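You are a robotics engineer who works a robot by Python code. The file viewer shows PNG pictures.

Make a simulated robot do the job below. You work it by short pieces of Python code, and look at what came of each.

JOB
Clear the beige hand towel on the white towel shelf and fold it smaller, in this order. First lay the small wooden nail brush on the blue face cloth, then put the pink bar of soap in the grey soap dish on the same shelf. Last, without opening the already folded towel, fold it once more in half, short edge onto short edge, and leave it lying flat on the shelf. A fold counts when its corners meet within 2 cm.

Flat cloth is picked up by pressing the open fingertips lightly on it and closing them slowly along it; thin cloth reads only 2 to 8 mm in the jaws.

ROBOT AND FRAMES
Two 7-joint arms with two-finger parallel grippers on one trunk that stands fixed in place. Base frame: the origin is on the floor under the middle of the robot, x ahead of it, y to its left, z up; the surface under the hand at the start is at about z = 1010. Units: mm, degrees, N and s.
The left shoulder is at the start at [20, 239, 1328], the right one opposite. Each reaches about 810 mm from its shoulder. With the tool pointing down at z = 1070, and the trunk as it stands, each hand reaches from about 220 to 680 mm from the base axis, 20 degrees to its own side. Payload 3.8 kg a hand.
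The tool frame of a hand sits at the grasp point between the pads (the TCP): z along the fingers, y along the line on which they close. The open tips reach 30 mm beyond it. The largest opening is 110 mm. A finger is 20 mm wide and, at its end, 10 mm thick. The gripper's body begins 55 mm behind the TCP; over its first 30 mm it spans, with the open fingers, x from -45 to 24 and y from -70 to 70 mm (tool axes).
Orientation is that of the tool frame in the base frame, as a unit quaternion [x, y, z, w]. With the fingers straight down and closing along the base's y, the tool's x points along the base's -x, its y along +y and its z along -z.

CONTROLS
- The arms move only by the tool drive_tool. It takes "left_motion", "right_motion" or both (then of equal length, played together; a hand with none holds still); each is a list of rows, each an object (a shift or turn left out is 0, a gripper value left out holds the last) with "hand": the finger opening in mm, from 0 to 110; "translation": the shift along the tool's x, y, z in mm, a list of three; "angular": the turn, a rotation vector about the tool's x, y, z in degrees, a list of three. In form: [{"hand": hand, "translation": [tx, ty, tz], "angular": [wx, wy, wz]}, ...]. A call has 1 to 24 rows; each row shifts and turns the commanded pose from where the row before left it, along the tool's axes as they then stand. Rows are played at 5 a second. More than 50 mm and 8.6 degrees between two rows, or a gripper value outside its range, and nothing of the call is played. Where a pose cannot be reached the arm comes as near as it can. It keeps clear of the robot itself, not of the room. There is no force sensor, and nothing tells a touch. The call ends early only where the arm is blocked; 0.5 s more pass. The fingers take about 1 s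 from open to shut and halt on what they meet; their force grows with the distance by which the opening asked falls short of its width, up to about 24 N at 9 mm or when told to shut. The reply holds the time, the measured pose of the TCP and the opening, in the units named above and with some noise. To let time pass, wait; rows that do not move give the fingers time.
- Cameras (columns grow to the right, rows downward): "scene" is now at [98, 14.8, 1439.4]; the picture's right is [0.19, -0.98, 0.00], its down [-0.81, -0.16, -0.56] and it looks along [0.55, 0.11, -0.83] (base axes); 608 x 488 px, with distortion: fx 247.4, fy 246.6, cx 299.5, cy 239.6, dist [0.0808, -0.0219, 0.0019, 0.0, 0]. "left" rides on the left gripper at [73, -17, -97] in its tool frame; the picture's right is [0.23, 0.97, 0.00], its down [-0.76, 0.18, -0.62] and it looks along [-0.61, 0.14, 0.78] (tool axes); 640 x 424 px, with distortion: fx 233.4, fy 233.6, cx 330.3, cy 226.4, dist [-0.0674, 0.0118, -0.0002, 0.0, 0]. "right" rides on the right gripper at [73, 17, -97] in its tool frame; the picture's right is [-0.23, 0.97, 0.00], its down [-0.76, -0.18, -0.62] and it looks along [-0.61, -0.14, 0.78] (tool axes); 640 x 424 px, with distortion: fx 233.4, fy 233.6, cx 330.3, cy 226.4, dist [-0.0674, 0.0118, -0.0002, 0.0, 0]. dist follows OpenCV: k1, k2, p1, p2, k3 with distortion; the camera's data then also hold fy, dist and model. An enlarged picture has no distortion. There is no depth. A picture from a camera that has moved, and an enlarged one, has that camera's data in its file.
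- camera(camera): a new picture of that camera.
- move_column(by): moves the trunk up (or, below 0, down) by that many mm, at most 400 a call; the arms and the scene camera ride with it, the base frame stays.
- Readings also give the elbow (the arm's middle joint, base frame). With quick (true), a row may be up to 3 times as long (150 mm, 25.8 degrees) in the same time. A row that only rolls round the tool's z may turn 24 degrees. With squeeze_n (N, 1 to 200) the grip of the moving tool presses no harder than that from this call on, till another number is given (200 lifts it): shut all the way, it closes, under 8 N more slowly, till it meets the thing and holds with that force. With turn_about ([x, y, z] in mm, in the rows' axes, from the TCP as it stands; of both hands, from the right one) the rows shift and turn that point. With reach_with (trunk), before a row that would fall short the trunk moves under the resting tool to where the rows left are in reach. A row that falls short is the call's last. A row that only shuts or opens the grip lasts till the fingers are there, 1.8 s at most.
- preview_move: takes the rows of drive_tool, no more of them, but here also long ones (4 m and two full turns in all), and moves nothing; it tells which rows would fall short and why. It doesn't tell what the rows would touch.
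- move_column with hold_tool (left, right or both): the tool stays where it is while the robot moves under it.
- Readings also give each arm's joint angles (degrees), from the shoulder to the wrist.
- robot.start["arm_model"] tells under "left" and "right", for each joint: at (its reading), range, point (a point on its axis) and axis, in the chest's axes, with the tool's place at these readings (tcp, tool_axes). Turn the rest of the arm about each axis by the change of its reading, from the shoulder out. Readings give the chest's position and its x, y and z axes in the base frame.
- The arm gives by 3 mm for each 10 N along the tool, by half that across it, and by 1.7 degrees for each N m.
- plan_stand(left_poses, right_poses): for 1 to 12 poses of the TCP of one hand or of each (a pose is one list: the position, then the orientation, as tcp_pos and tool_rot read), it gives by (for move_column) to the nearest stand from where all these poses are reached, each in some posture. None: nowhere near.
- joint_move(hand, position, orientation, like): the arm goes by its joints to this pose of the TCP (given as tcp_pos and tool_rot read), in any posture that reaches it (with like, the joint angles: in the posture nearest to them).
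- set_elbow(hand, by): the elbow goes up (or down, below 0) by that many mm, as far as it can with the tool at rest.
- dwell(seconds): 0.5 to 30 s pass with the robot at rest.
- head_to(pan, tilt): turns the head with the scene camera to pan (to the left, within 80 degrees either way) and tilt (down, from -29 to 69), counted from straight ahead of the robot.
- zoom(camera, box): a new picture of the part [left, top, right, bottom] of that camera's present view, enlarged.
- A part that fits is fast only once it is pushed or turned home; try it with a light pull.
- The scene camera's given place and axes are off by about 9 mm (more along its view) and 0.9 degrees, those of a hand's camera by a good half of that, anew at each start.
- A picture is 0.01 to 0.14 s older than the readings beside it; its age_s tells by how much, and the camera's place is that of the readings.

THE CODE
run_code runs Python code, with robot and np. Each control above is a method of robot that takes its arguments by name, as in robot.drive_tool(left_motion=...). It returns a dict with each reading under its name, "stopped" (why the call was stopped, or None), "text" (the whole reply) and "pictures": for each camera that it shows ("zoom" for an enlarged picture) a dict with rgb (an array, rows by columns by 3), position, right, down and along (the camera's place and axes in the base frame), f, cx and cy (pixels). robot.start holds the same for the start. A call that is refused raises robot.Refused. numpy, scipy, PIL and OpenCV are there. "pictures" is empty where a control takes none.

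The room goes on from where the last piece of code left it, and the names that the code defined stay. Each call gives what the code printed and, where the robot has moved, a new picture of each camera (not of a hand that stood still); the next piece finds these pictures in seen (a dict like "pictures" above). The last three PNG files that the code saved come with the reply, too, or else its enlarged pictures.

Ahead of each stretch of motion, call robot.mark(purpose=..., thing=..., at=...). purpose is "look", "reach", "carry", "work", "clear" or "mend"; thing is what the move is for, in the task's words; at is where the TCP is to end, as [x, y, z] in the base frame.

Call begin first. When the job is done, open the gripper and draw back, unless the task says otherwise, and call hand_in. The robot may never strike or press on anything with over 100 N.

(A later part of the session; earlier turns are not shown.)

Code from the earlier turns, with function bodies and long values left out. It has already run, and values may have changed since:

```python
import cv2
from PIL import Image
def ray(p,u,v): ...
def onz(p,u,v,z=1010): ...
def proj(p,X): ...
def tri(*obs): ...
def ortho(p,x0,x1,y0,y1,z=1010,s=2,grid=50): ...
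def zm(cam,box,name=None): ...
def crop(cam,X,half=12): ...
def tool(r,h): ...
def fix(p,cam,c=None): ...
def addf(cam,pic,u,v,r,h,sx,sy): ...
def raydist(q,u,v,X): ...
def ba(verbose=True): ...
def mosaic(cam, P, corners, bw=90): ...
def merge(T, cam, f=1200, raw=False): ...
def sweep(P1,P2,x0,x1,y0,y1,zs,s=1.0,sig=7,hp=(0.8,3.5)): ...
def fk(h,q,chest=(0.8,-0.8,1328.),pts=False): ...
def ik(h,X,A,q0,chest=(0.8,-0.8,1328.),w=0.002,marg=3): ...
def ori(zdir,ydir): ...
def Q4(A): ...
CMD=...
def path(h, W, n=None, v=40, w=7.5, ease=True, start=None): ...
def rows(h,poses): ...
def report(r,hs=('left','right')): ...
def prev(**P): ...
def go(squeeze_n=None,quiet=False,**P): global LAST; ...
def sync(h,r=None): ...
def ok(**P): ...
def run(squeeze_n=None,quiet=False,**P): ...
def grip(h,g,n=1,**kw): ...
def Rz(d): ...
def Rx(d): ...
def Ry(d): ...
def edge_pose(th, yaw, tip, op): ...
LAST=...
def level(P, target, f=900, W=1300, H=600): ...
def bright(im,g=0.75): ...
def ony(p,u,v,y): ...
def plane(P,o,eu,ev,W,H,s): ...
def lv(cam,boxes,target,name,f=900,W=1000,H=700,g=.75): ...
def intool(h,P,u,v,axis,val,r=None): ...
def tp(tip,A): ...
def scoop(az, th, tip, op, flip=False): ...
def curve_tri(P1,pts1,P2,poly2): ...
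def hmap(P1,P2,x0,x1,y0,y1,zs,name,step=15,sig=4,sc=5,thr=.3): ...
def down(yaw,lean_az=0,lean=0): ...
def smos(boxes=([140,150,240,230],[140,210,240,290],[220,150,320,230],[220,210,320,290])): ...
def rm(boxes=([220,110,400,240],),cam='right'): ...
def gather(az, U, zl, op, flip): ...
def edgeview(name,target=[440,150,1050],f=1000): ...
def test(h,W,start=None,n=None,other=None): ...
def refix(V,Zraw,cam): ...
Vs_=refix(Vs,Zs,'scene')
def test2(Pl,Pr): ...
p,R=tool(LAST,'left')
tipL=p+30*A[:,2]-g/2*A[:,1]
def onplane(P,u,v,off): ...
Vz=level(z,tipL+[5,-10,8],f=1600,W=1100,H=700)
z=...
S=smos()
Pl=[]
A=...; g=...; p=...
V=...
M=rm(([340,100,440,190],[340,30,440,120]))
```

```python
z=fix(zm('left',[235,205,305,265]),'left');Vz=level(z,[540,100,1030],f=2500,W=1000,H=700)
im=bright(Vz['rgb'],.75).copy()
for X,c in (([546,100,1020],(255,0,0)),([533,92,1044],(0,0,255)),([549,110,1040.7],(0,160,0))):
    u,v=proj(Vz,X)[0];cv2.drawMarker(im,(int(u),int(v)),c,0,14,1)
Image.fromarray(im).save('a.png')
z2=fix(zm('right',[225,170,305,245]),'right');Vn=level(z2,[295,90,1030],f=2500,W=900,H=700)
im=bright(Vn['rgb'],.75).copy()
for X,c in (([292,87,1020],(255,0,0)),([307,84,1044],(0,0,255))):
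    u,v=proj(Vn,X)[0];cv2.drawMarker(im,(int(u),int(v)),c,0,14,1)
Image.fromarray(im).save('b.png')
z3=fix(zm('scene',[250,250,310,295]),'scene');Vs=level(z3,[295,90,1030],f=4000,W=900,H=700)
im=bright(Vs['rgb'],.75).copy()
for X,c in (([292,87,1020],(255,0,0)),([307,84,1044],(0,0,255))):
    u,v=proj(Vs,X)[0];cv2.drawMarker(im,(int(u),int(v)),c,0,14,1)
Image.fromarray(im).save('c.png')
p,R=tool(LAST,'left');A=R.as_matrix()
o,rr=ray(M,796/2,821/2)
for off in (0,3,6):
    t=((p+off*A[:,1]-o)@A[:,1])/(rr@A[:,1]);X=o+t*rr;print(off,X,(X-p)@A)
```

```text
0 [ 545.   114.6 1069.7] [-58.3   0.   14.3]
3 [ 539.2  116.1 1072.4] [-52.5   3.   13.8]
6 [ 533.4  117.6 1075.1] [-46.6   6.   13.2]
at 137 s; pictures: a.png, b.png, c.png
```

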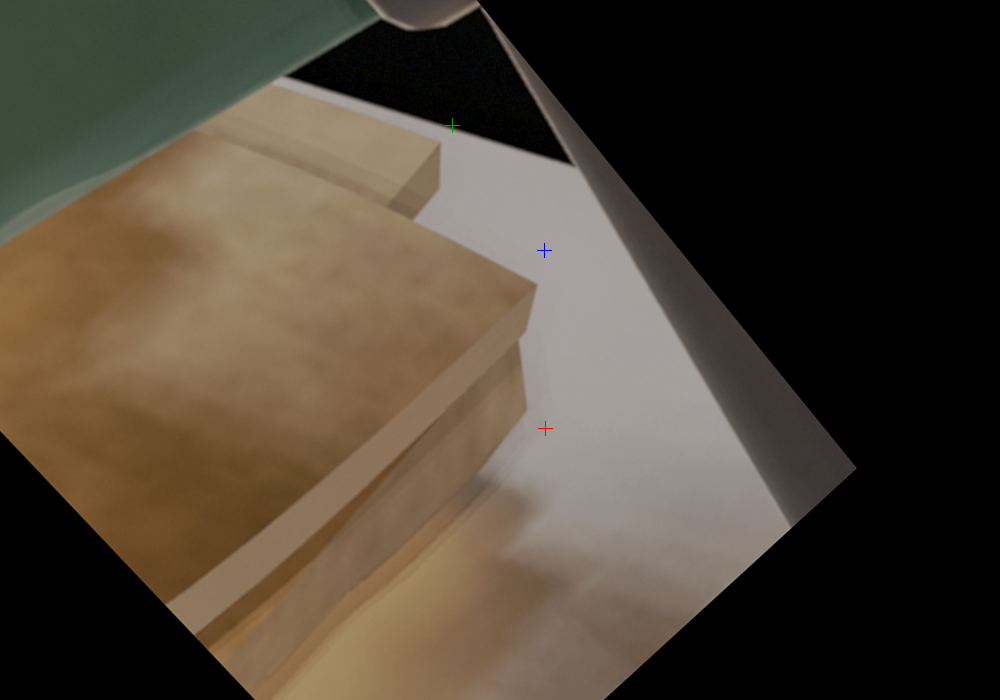

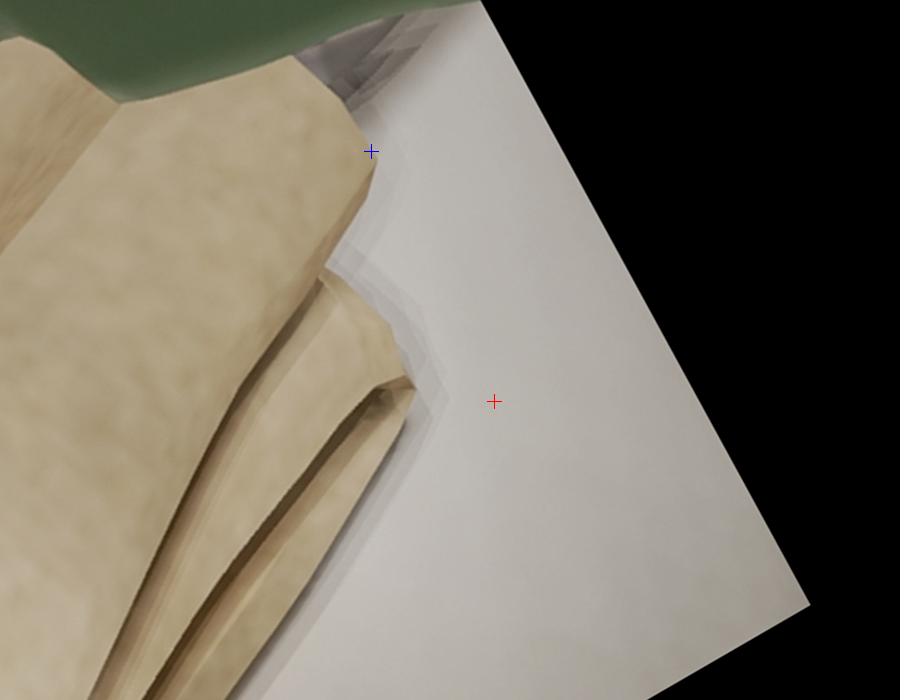

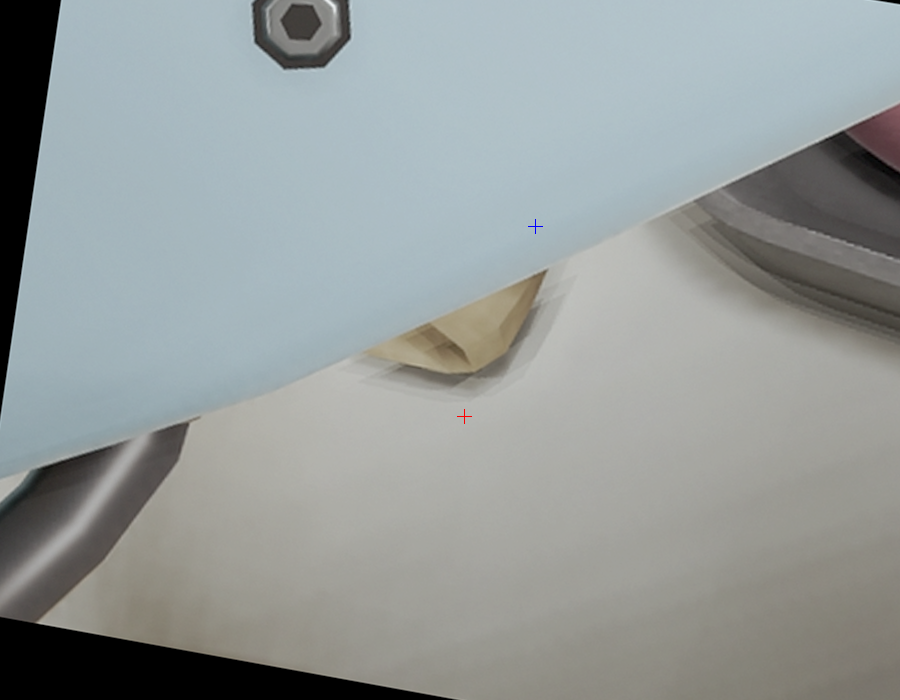

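```python
print('near lower',tri((Vn,416,388),(Vs,470,368)), [onz(Vn,416,388,z).round(1) for z in (1013,1016,1020)],[onz(Vs,470,368,z).round(1) for z in (1013,1016,1020)])
print('near lower top',[onz(Vn,392,325,z).round(1) for z in (1020,1025)])
print('far lower',[onz(Vz,527,408,z).round(1) for z in (1017,1020,1023,1026)])
print('L2',tri((Vz,537,285),(Vs_,470,425)),'L1',tri((Vz,441,144),(Vs_,377,353)))
```

```text
near lower (array([ 299.3,   89. , 1018.5]), [0.2, 0.2]) [array([ 301.5,   86. , 1013. ]), array([ 300.4,   87.6, 1016. ]), array([ 299. ,   89.7, 1020. ])] [array([ 301.7,   90. , 1013. ]), array([ 300.3,   89.5, 1016. ]), array([ 298.4,   88.7, 1020. ])]
near lower top [array([ 304.8,   85. , 1020. ]), array([ 302.8,   87.8, 1025. ])]
far lower [array([ 551.3,  104.9, 1017. ]), array([ 547.5,  102.5, 1020. ]), array([ 543.7,  100.1, 1023. ]), array([ 540. ,   97.7, 1026. ])]
L2 (array([ 534.8,   93.1, 1041. ]), [0.9, 0.9]) L1 (array([ 549.8,  110.7, 1039.6]), [1.0, 1.0])
at 137 s; pictures: none, as the robot has not moved
```

```python
pr,Ar=scoop(6,46,[315,119,1081],0,True)
pm,Am=scoop(6,44,[313,127,1106],0,True)
Pr=path('right',[(pm,Am,0),(pr,Ar,0)],n=8)
pl,Al=scoop(91,37,[498,126.5,1057],6,True)
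Pl=path('left',[(pl,Al,0)],n=8)
assert ok(left=Pl,right=Pr)
robot.mark(purpose='work',thing='beige hand towel',at=[float(v) for v in pr])
r=run(left=Pl,right=Pr)
def marks(V,L,g=.75):
    im=bright(V['rgb'],g).copy()
    for X in L:
        u,v=proj(V,X)[0];cv2.drawMarker(im,(int(u),int(v)),(255,0,0),0,14,1)
    return im
FAR=[[544,100.2,1023],[534.8,93.1,1041],[549.8,110.7,1039.6]];NEAR=[[299.3,89,1018.5],[307,84,1044]]
V=lv('left',([230,170,400,290],[240,90,420,200],[230,0,420,120]),[490,110,1050],'c.png',f=1000,W=1400,H=800)
Image.fromarray(marks(V,FAR)).save('c.png')
M=rm(([200,130,360,260],[320,90,480,220],[200,10,380,140],[340,0,520,120]))
Image.fromarray(marks(M,NEAR,.7)).save('b.png')
S=smos()
Image.fromarray(ortho(S,251,600,20,340,z=1050,s=3,grid=50)).save('a.png')
```

```text
left tcp [ 497.5  105.8 1078.1] err [-0.9  1.5  0.6] rot err 0.2 grip 5.1 q [94.3, -10.8, -131.9, 55.9, 94.3, -105.3, 61.1] elbow [332.3, 158.0, 1334.7]
right tcp [ 295.8  117.  1101.1] err [ 1.5  0.2 -1.5] rot err 0.8 grip 5.1 q [91.1, -14.0, -107.9, 115.7, -132.9, 99.5, 37.5] elbow [326.6, -134.0, 1325.2]
t 139.4 stopped None chest [0.4, 0.2, 1329.9]
at 139 s; pictures: scene, right, left, c.png, b.png, a.png
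```

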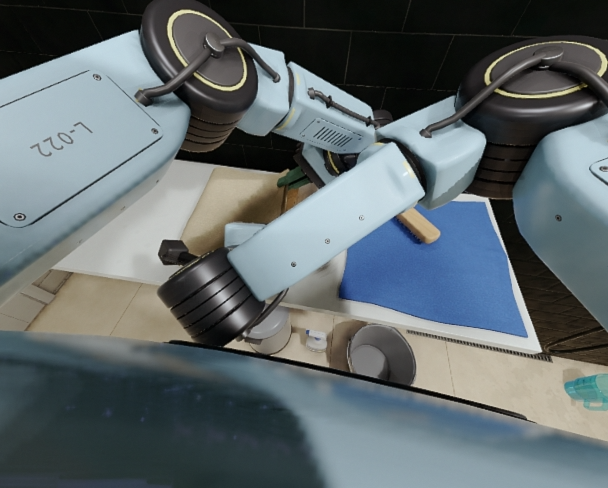

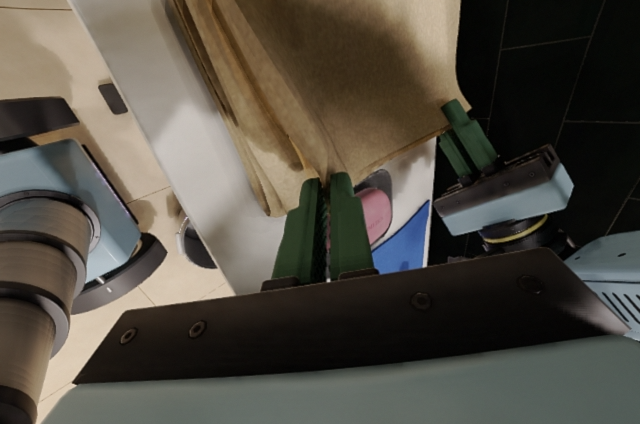

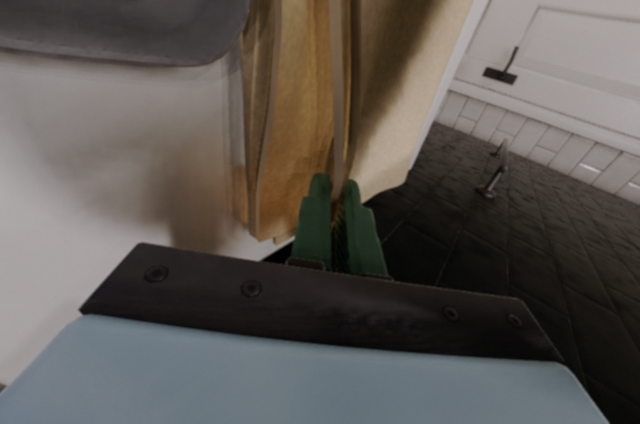

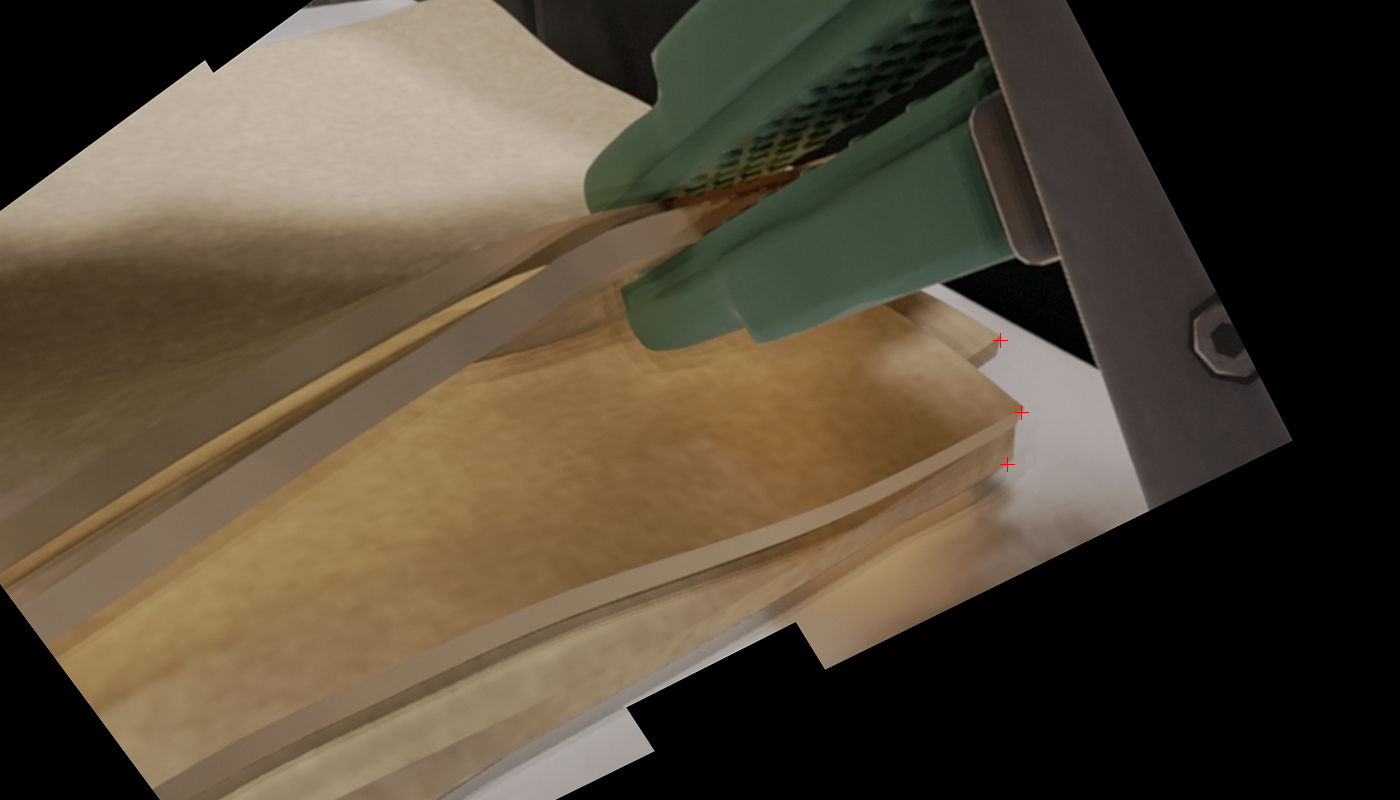

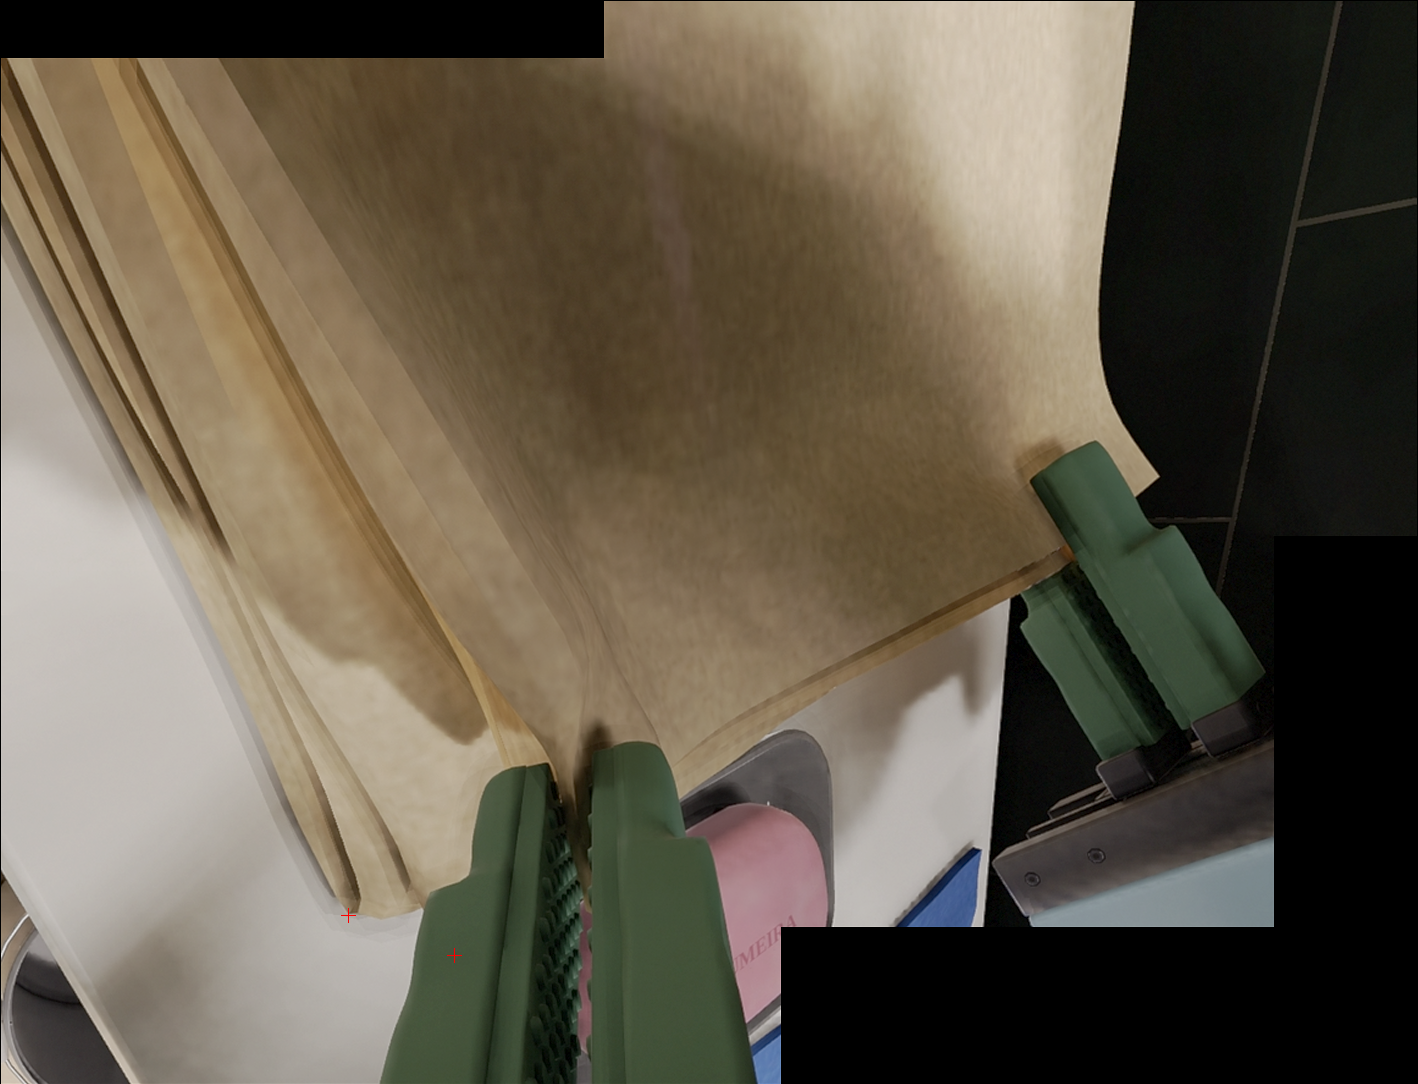

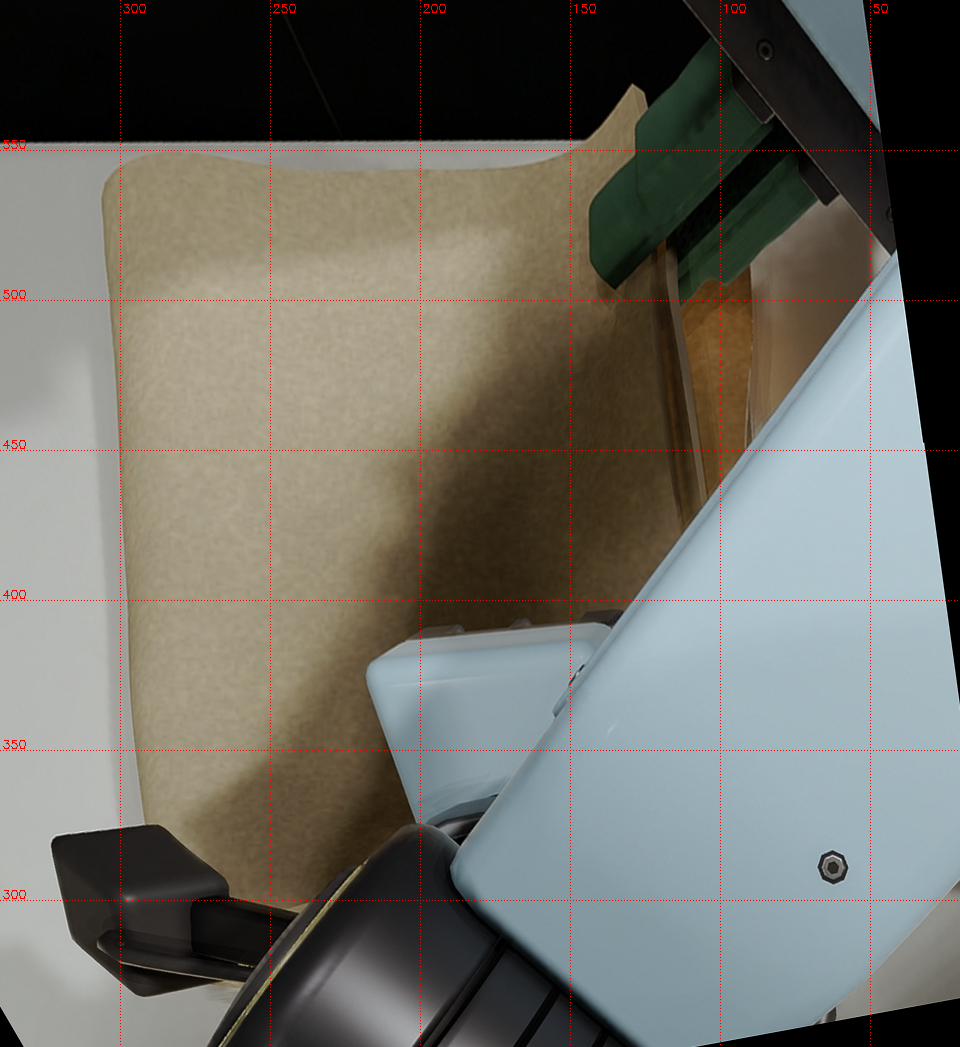

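```python
def ofrom(S,px,py,x1=600,y1=340,s=3,z=1050):
    u,v=proj(S,[x1-py/s,y1-px/s,z])[0];return (S,u,v)
X,e=tri(ofrom(S,632,85),(M,1158,476));print(X,e)
p,R=tool(LAST,'left');A=R.as_matrix();print((X-p)@A,p+30*A[:,2])
p,R=tool(LAST,'right');A=R.as_matrix();print(p+30*A[:,2])
z=fix(zm('scene',[262,155,322,205]),'scene');Vs=level(z,[520,115,1065],f=4000,W=900,H=700);Image.fromarray(bright(Vs['rgb'],.6)).save('a.png')
```

```text
[ 539.9  121.8 1077.3] [0.6, 0.6]
[-42.6   8.6  12.8] [ 497.2  129.8 1060.1]
[ 316.6  119.4 1079.6]
at 139 s; pictures: a.png
```

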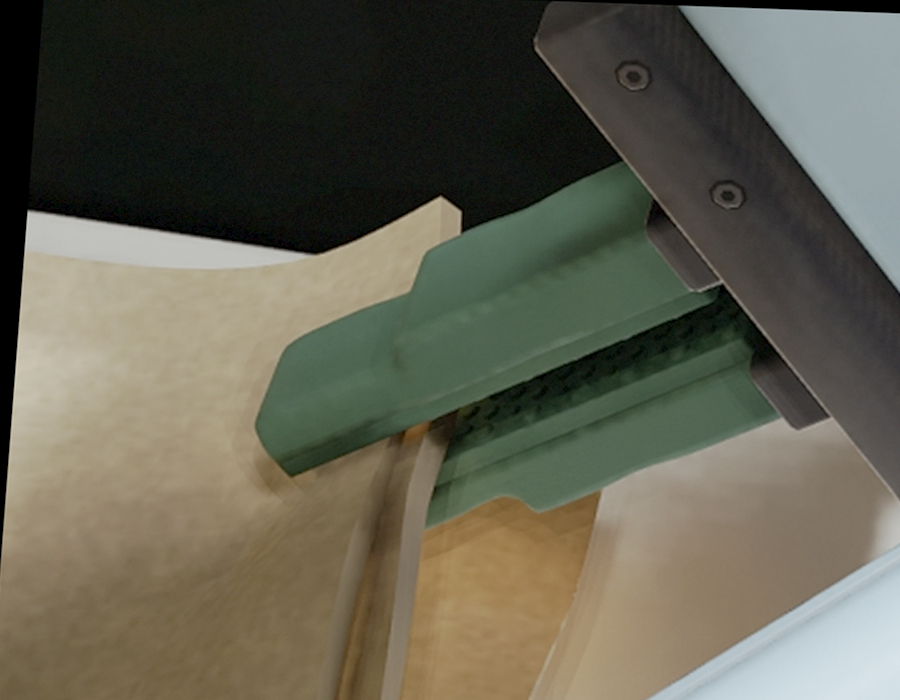

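```python
pr,Ar=scoop(6,47,[319,110.5,1063],0,True)
Pr=path('right',[(pr,Ar,0)],n=6)
pl,Al=scoop(91,36,[507,126.5,1053],6,True)
Pl=path('left',[(pl,Al,0)],n=6)
assert ok(left=Pl,right=Pr)
robot.mark(purpose='work',thing='beige hand towel',at=[float(v) for v in pr])
r=run(left=Pl,right=Pr)
V=lv('left',([230,170,400,290],[240,90,420,200],[230,0,420,120]),[500,110,1050],'c.png',f=1000,W=1400,H=800)
Image.fromarray(marks(V,FAR)).save('c.png')
M=rm(([200,130,360,260],[320,90,480,220],[200,10,380,140],[340,0,520,120]))
Image.fromarray(marks(M,NEAR,.7)).save('b.png')
S=smos()
Image.fromarray(ortho(S,251,600,20,340,z=1050,s=3,grid=50)).save('a.png')
for h in('left','right'):
    p,R=tool(LAST,h);print(h,p+30*R.as_matrix()[:,2])
```

```text
left tcp [ 505.2  104.6 1073. ] err [-2.2  0.6 -0.1] rot err 0.3 grip 5.1 q [92.5, -11.9, -131.4, 51.5, 92.0, -106.6, 58.7] elbow [331.2, 151.5, 1317.2]
right tcp [ 297.8  106.6 1081.2] err [-0.9 -1.8 -3.7] rot err 0.6 grip 5.1 q [90.2, -12.4, -109.8, 116.3, -134.1, 97.8, 37.6] elbow [330.4, -141.0, 1318.0]
t 140.9 stopped None chest [0.2, 0.6, 1323.7]
left [ 504.8  128.9 1055.5]
right [ 318.2  108.9 1059.3]
at 141 s; pictures: scene, right, left, c.png, b.png, a.png
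```

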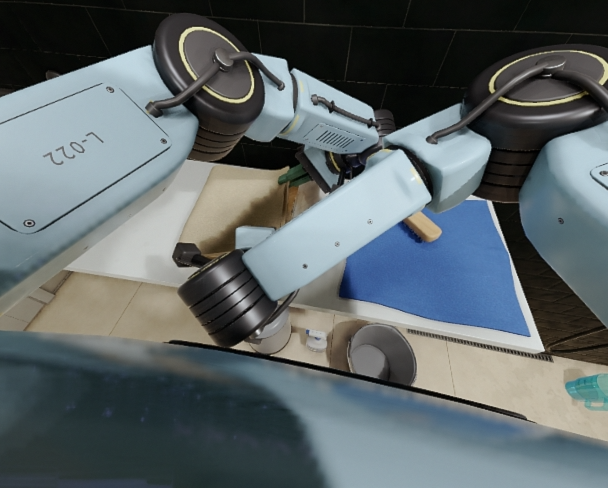

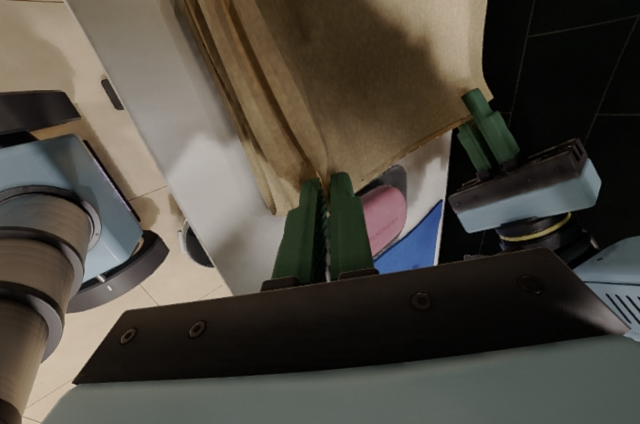

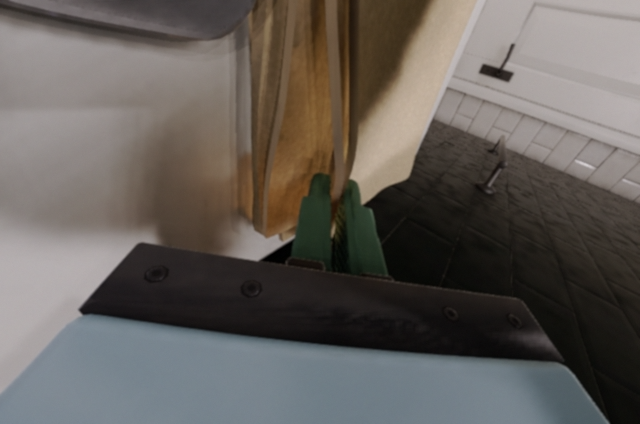

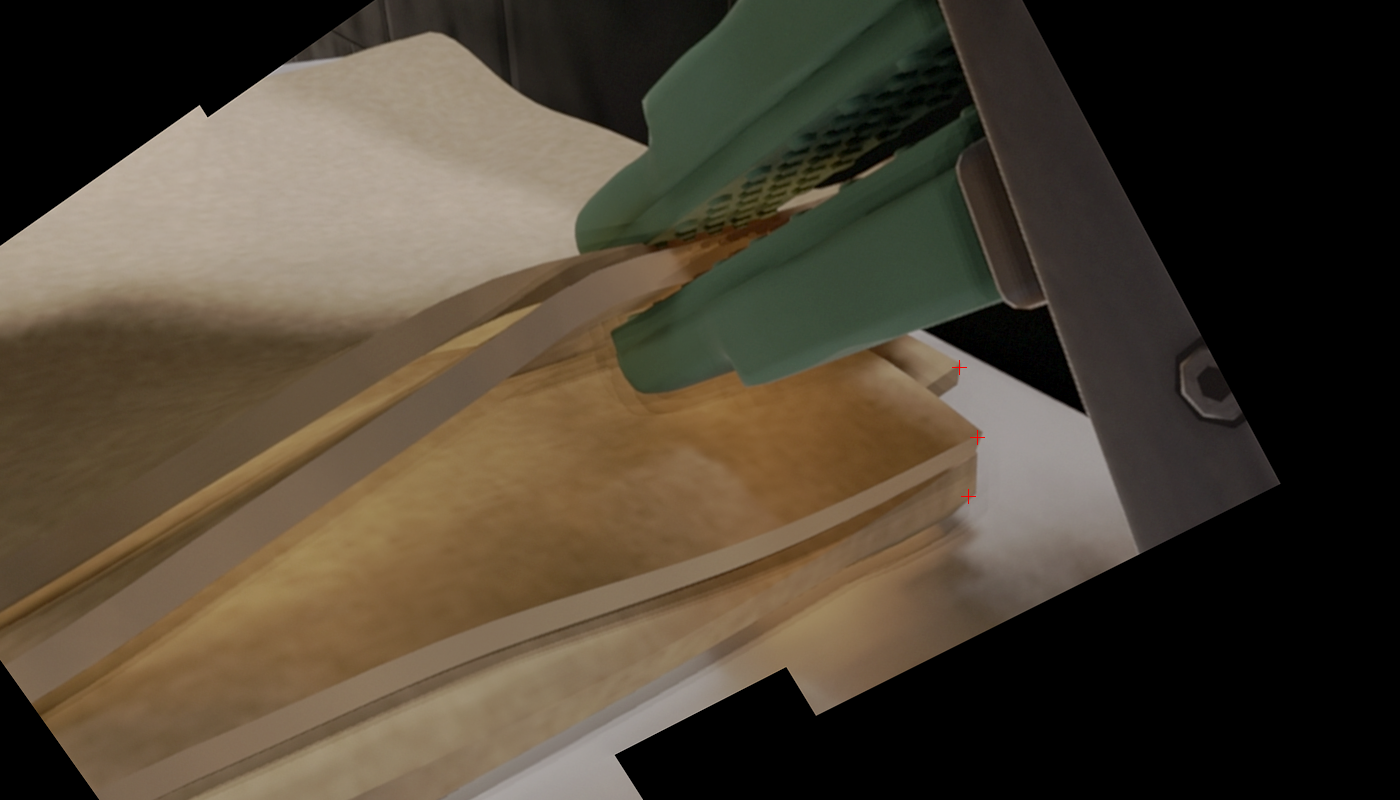

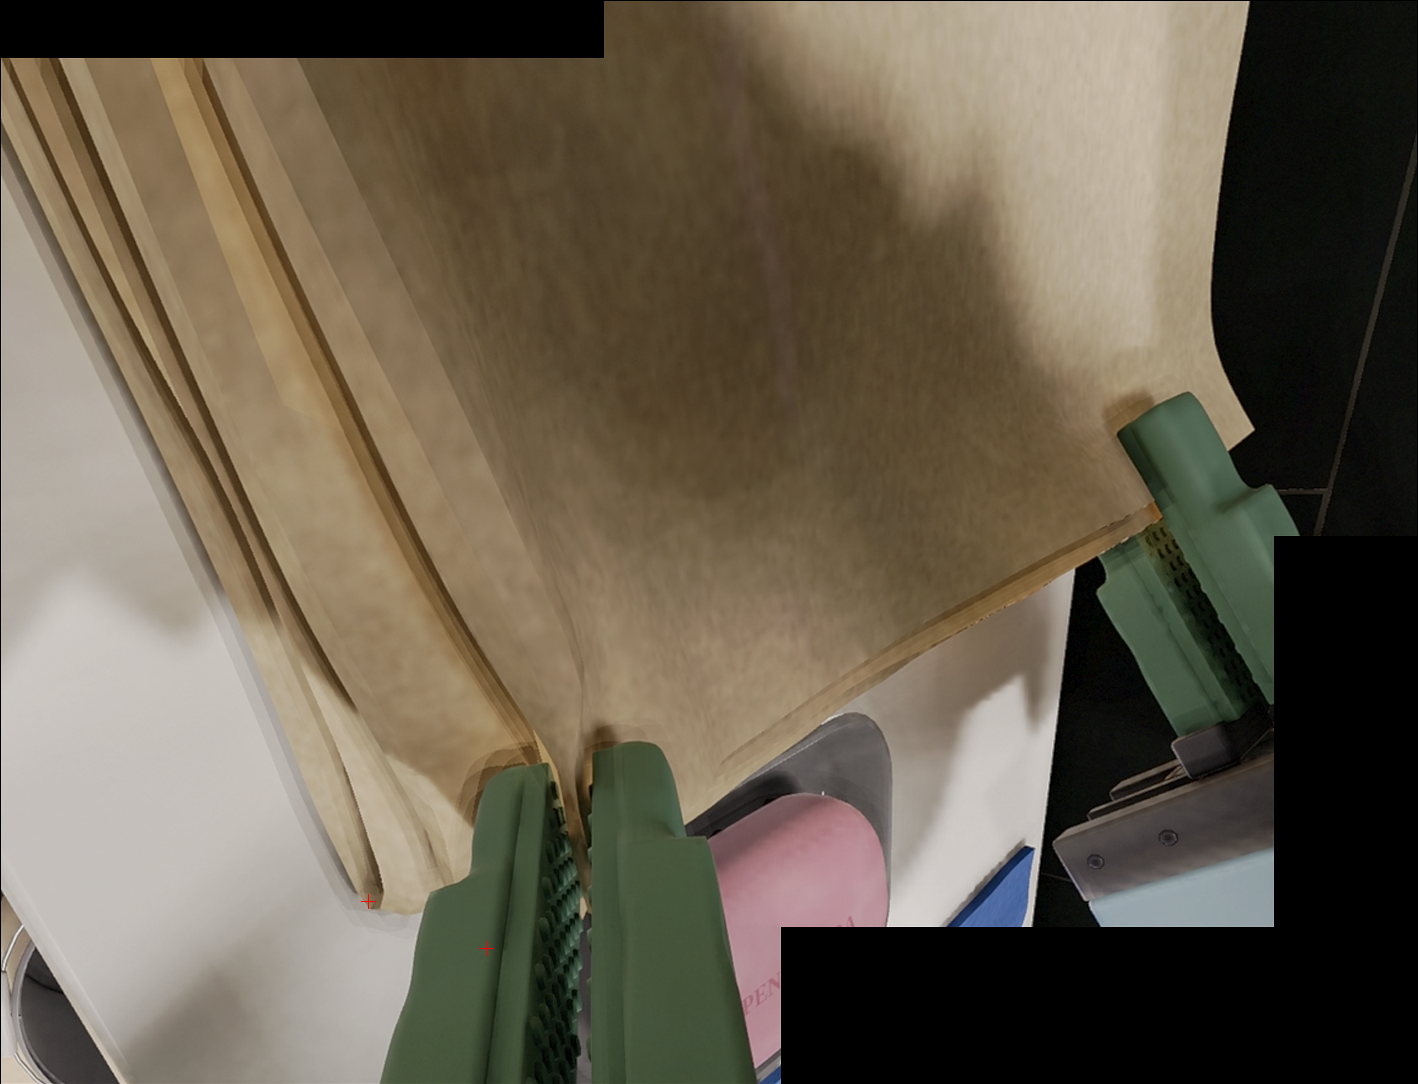

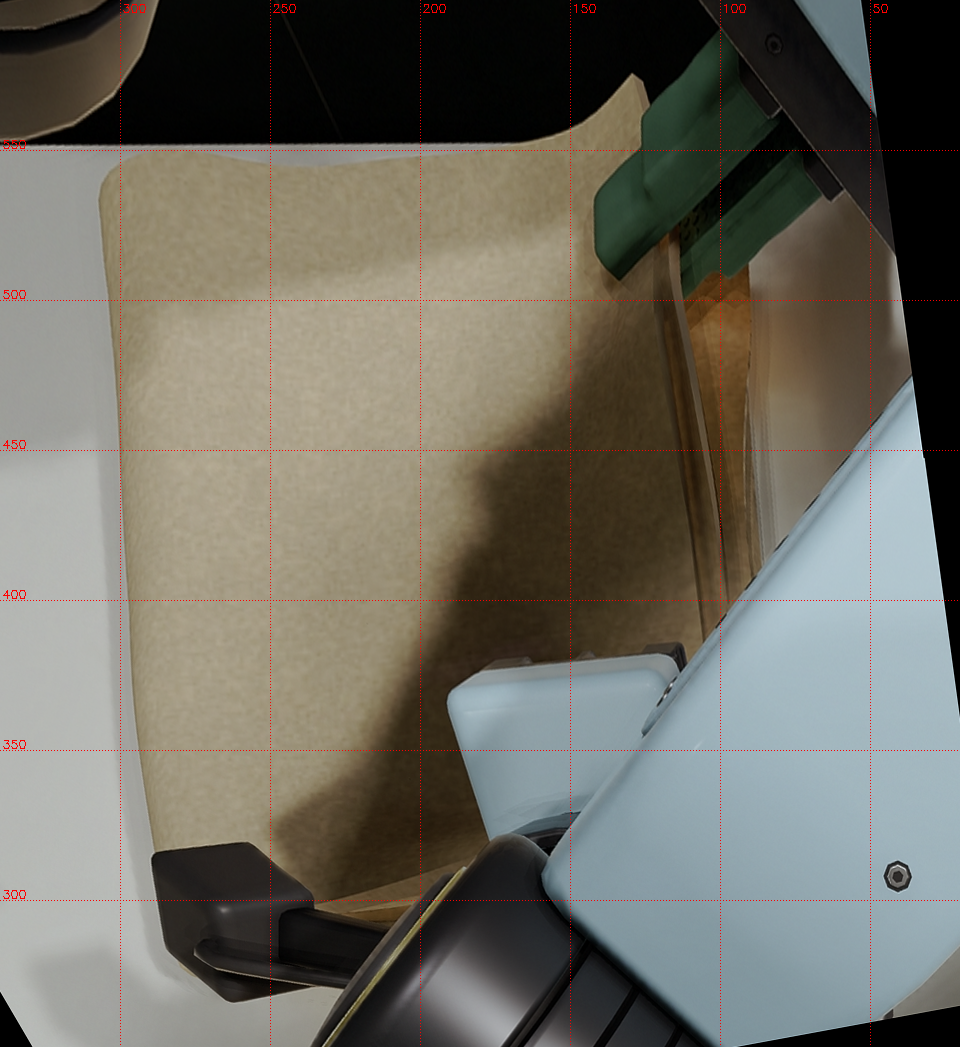

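```python
p0,A0,_=CMD['right'];up=A0[:,1];assert up[2]>0
p1=p0+up*8
Pr=[[p0+up*2,A0,12.],[p1,A0,22.],[p1,A0,22.]]
pa,Aa=scoop(6,50,[303,110,1072],22,True)
pb,Ab=scoop(6,56,[292,106,1096],22,True)
Pr+=path('right',[(pa,Aa,22),(pb,Ab,22)],n=6,start=[p1,A0,22.])
q0,B0,_=CMD['left'];q0s=q0+np.array([1.5,-2.5,0]);upl=B0[:,1]
q1=q0s+upl*9
Pl=[[q0,B0,0.]]*2+[[q0s,B0,0.]]*2+[[q0s+upl*2,B0,12.],[q1,B0,24.],[q1,B0,24.]]
qa,Ba=scoop(90,36,[509,100,1053],24,True)
qb,Bb=scoop(88,39,[508,78,1060],24,True)
Pl+=path('left',[(qa,Ba,24),(qb,Bb,24)],n=6,start=[q1,B0,24.])
print([ (p[0]+30*p[1][:,2]-p[1][:,1]*max(p[2],6)/2).round(0).tolist() for p in Pl])
print([ (p[0]+30*p[1][:,2]-p[1][:,1]*max(p[2],5)/2).round(0).tolist() for p in Pr])
print(test2(Pl,Pr))
```

```text
[[507.0, 126.0, 1053.0], [507.0, 126.0, 1053.0], [508.0, 124.0, 1053.0], [508.0, 124.0, 1053.0], [509.0, 123.0, 1052.0], [508.0, 124.0, 1053.0], [508.0, 124.0, 1053.0], [509.0, 119.0, 1053.0], [509.0, 111.0, 1053.0], [509.0, 101.0, 1053.0], [509.0, 91.0, 1054.0], [508.0, 82.0, 1058.0], [508.0, 78.0, 1060.0]]
[[316.0, 110.0, 1060.0], [317.0, 110.0, 1061.0], [317.0, 110.0, 1061.0], [312.0, 110.0, 1064.0], [305.0, 110.0, 1070.0], [299.0, 110.0, 1077.0], [295.0, 108.0, 1085.0], [293.0, 107.0, 1092.0], [292.0, 106.0, 1096.0]]
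OK
at 141 s; pictures: scene
```

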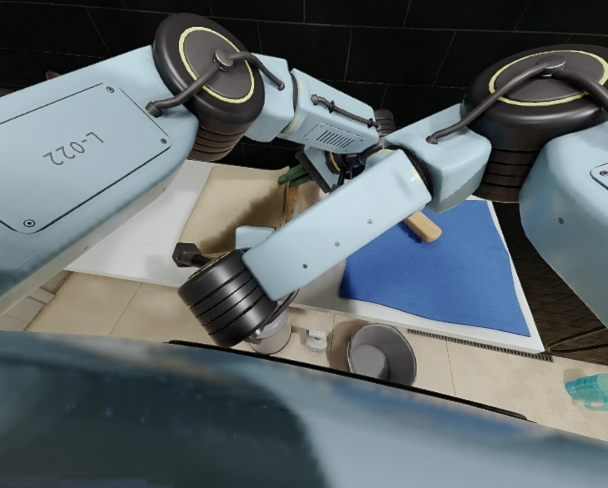

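```python
Pr[0][0]=p0+up*3.5;Pr[1][0]=p0+up*9.5;Pr[2][0]=p0+up*9.5
assert ok(left=Pl,right=Pr)
robot.mark(purpose='clear',thing='beige hand towel',at=[float(v) for v in Pr[-1][0]])
r=run(left=Pl,right=Pr)
V=lv('left',([230,150,400,270],[240,80,420,190],[230,0,420,110]),[490,105,1045],'c.png',f=1000,W=1400,H=700)
Image.fromarray(marks(V,FAR)).save('c.png')
M=rm(([220,120,380,250],[340,80,500,210],[200,10,380,140],[340,0,520,120]))
Image.fromarray(marks(M,NEAR,.7)).save('b.png')
S=smos()
Image.fromarray(ortho(S,251,600,20,340,z=1050,s=3,grid=50)).save('a.png')
```

```text
left tcp [ 505.1   61.9 1085.5] err [-2.3 -0.3 -2.7] rot err 0.3 grip 23.8 q [92.7, -16.1, -127.9, 47.3, 91.2, -107.0, 55.8] elbow [326.9, 127.6, 1320.3]
right tcp [ 283.4  103.7 1123.1] err [-1.  -1.5 -3.9] rot err 0.6 grip 21.8 q [92.4, -9.2, -99.5, 118.6, -122.0, 98.6, 32.4] elbow [331.1, -157.6, 1332.3]
t 143.9 stopped None chest [0.3, 0.6, 1323.7]
at 144 s; pictures: scene, right, left, c.png, b.png, a.png
```

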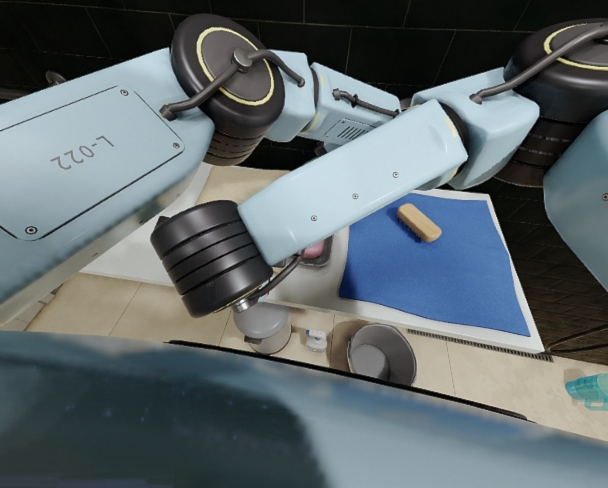

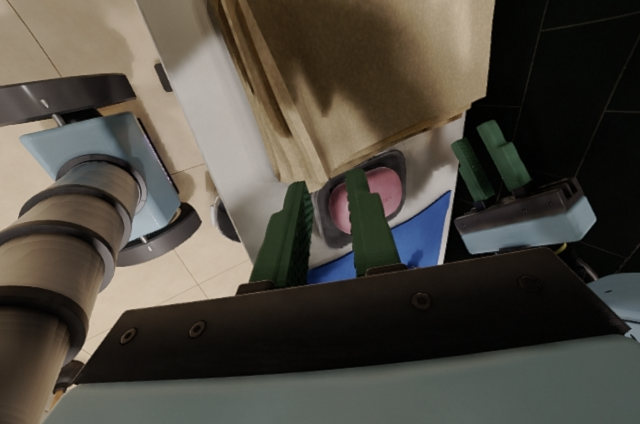

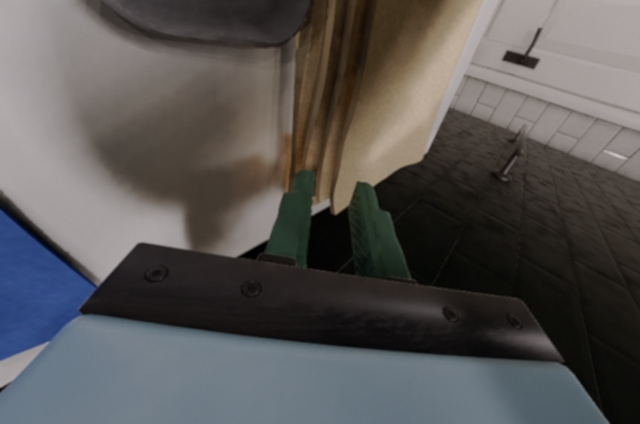

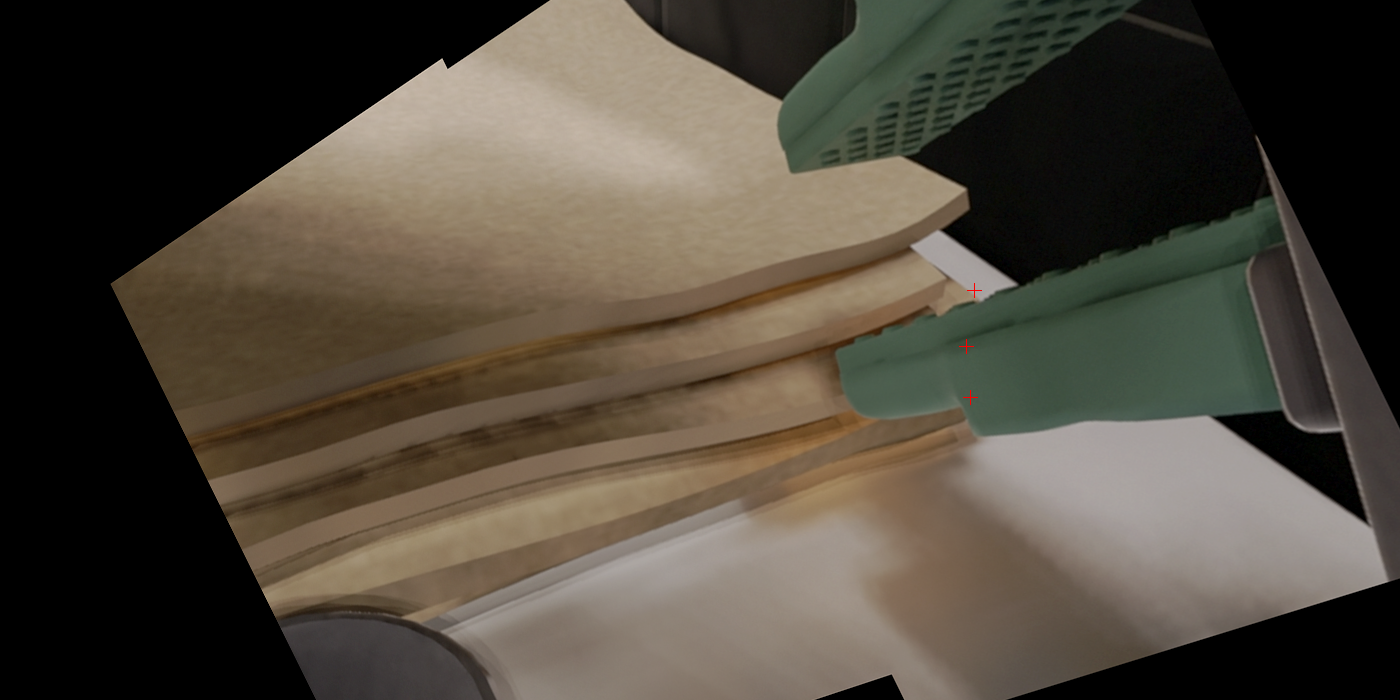

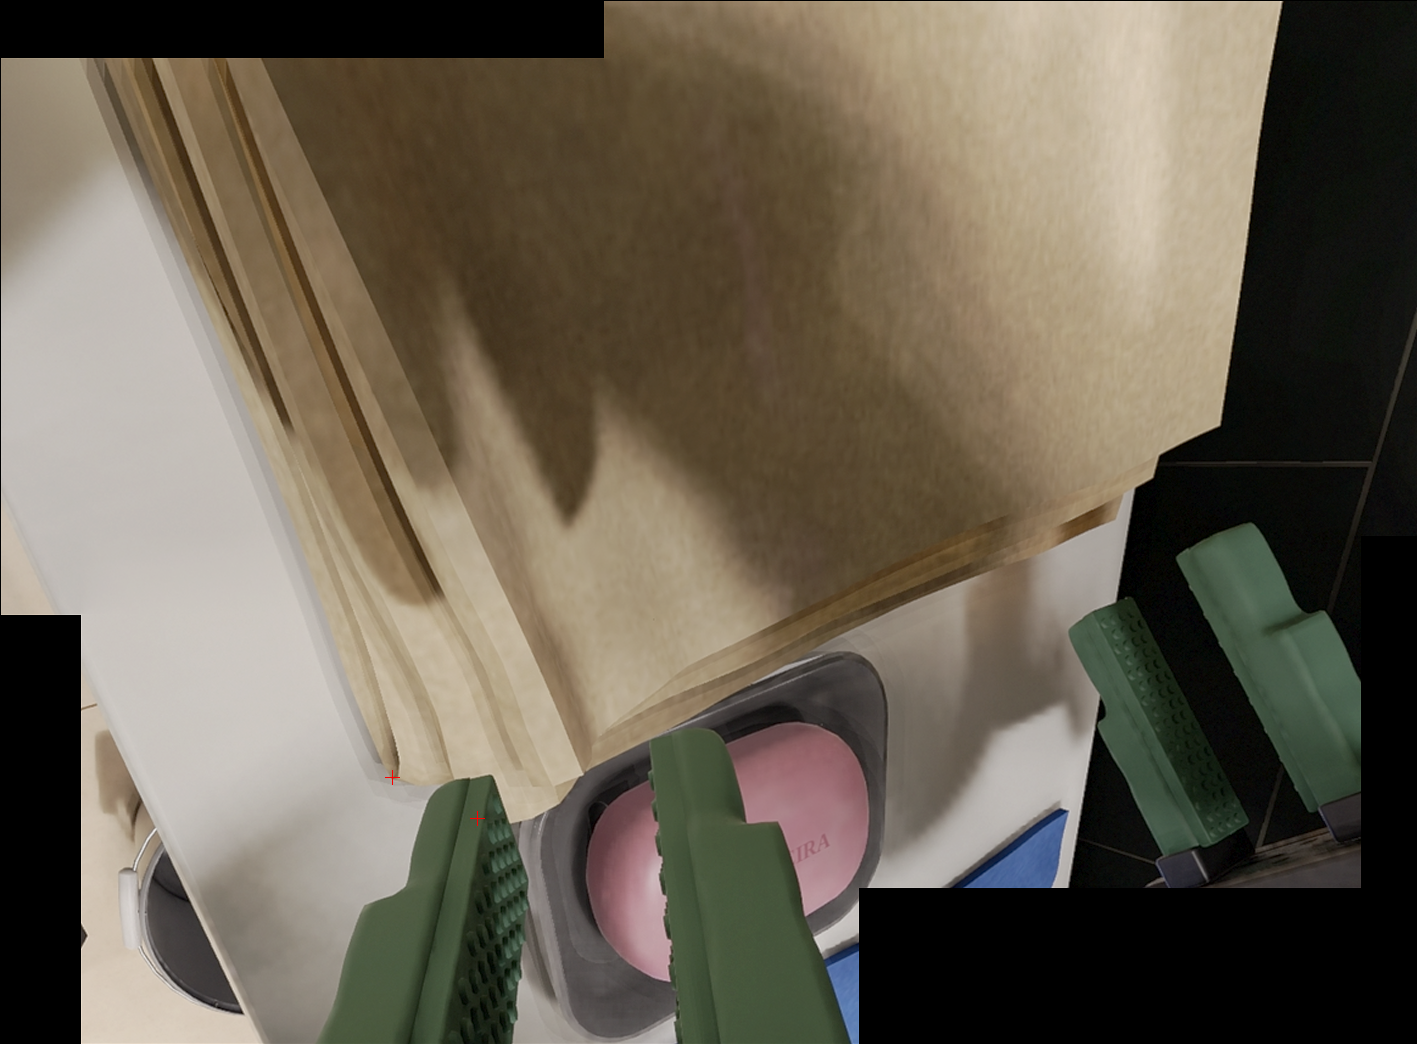

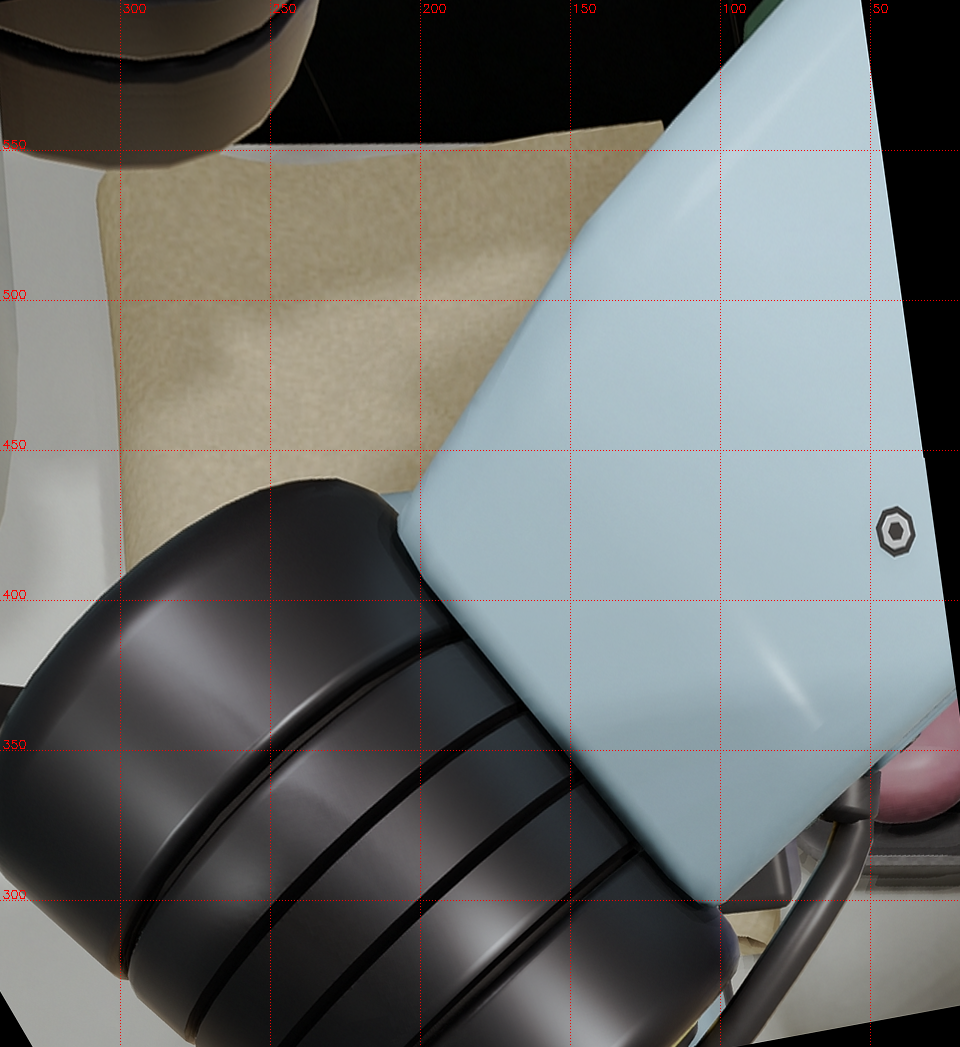

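```python
print('L4',tri((V,966,188),(M,1221,426)),tri((V,966,188),ofrom(S,661,121)))
print('L3',tri((V,947,279),(M,1153,477)))
print('L2',[onz(M,1116,519,z).round(1) for z in (1041,1044)])
for z in (1050,1055,1060,1065): print(z,'outer near',onz(M,545,787,z).round(1),onz(M,582,772,z).round(1))
Mfin=M;Vfin=V
z=fix(zm('right',[265,145,355,205]),'right');Vn=level(z,[305,95,1045],f=2200,W=1000,H=700);Image.fromarray(marks(Vn,NEAR,.8)).save('a.png')
```

```text
L4 (array([ 548.8,  115.9, 1059.7]), [1.0, 1.0]) (array([ 549.8,  117.4, 1058.1]), [0.2, 0.2])
L3 (array([ 538.2,  104.6, 1048.8]), [1.1, 1.1])
L2 [array([ 538.2,   93. , 1041. ]), array([ 533. ,   94.3, 1044. ])]
1050 outer near [ 321.3   87.6 1050. ] [ 330.9   87.5 1050. ]
1055 outer near [ 318.8   90.1 1055. ] [ 328.   90. 1055.]
1060 outer near [ 316.3   92.5 1060. ] [ 325.2   92.4 1060. ]
1065 outer near [ 313.8   95.  1065. ] [ 322.4   94.9 1065. ]
at 144 s; pictures: a.png
```

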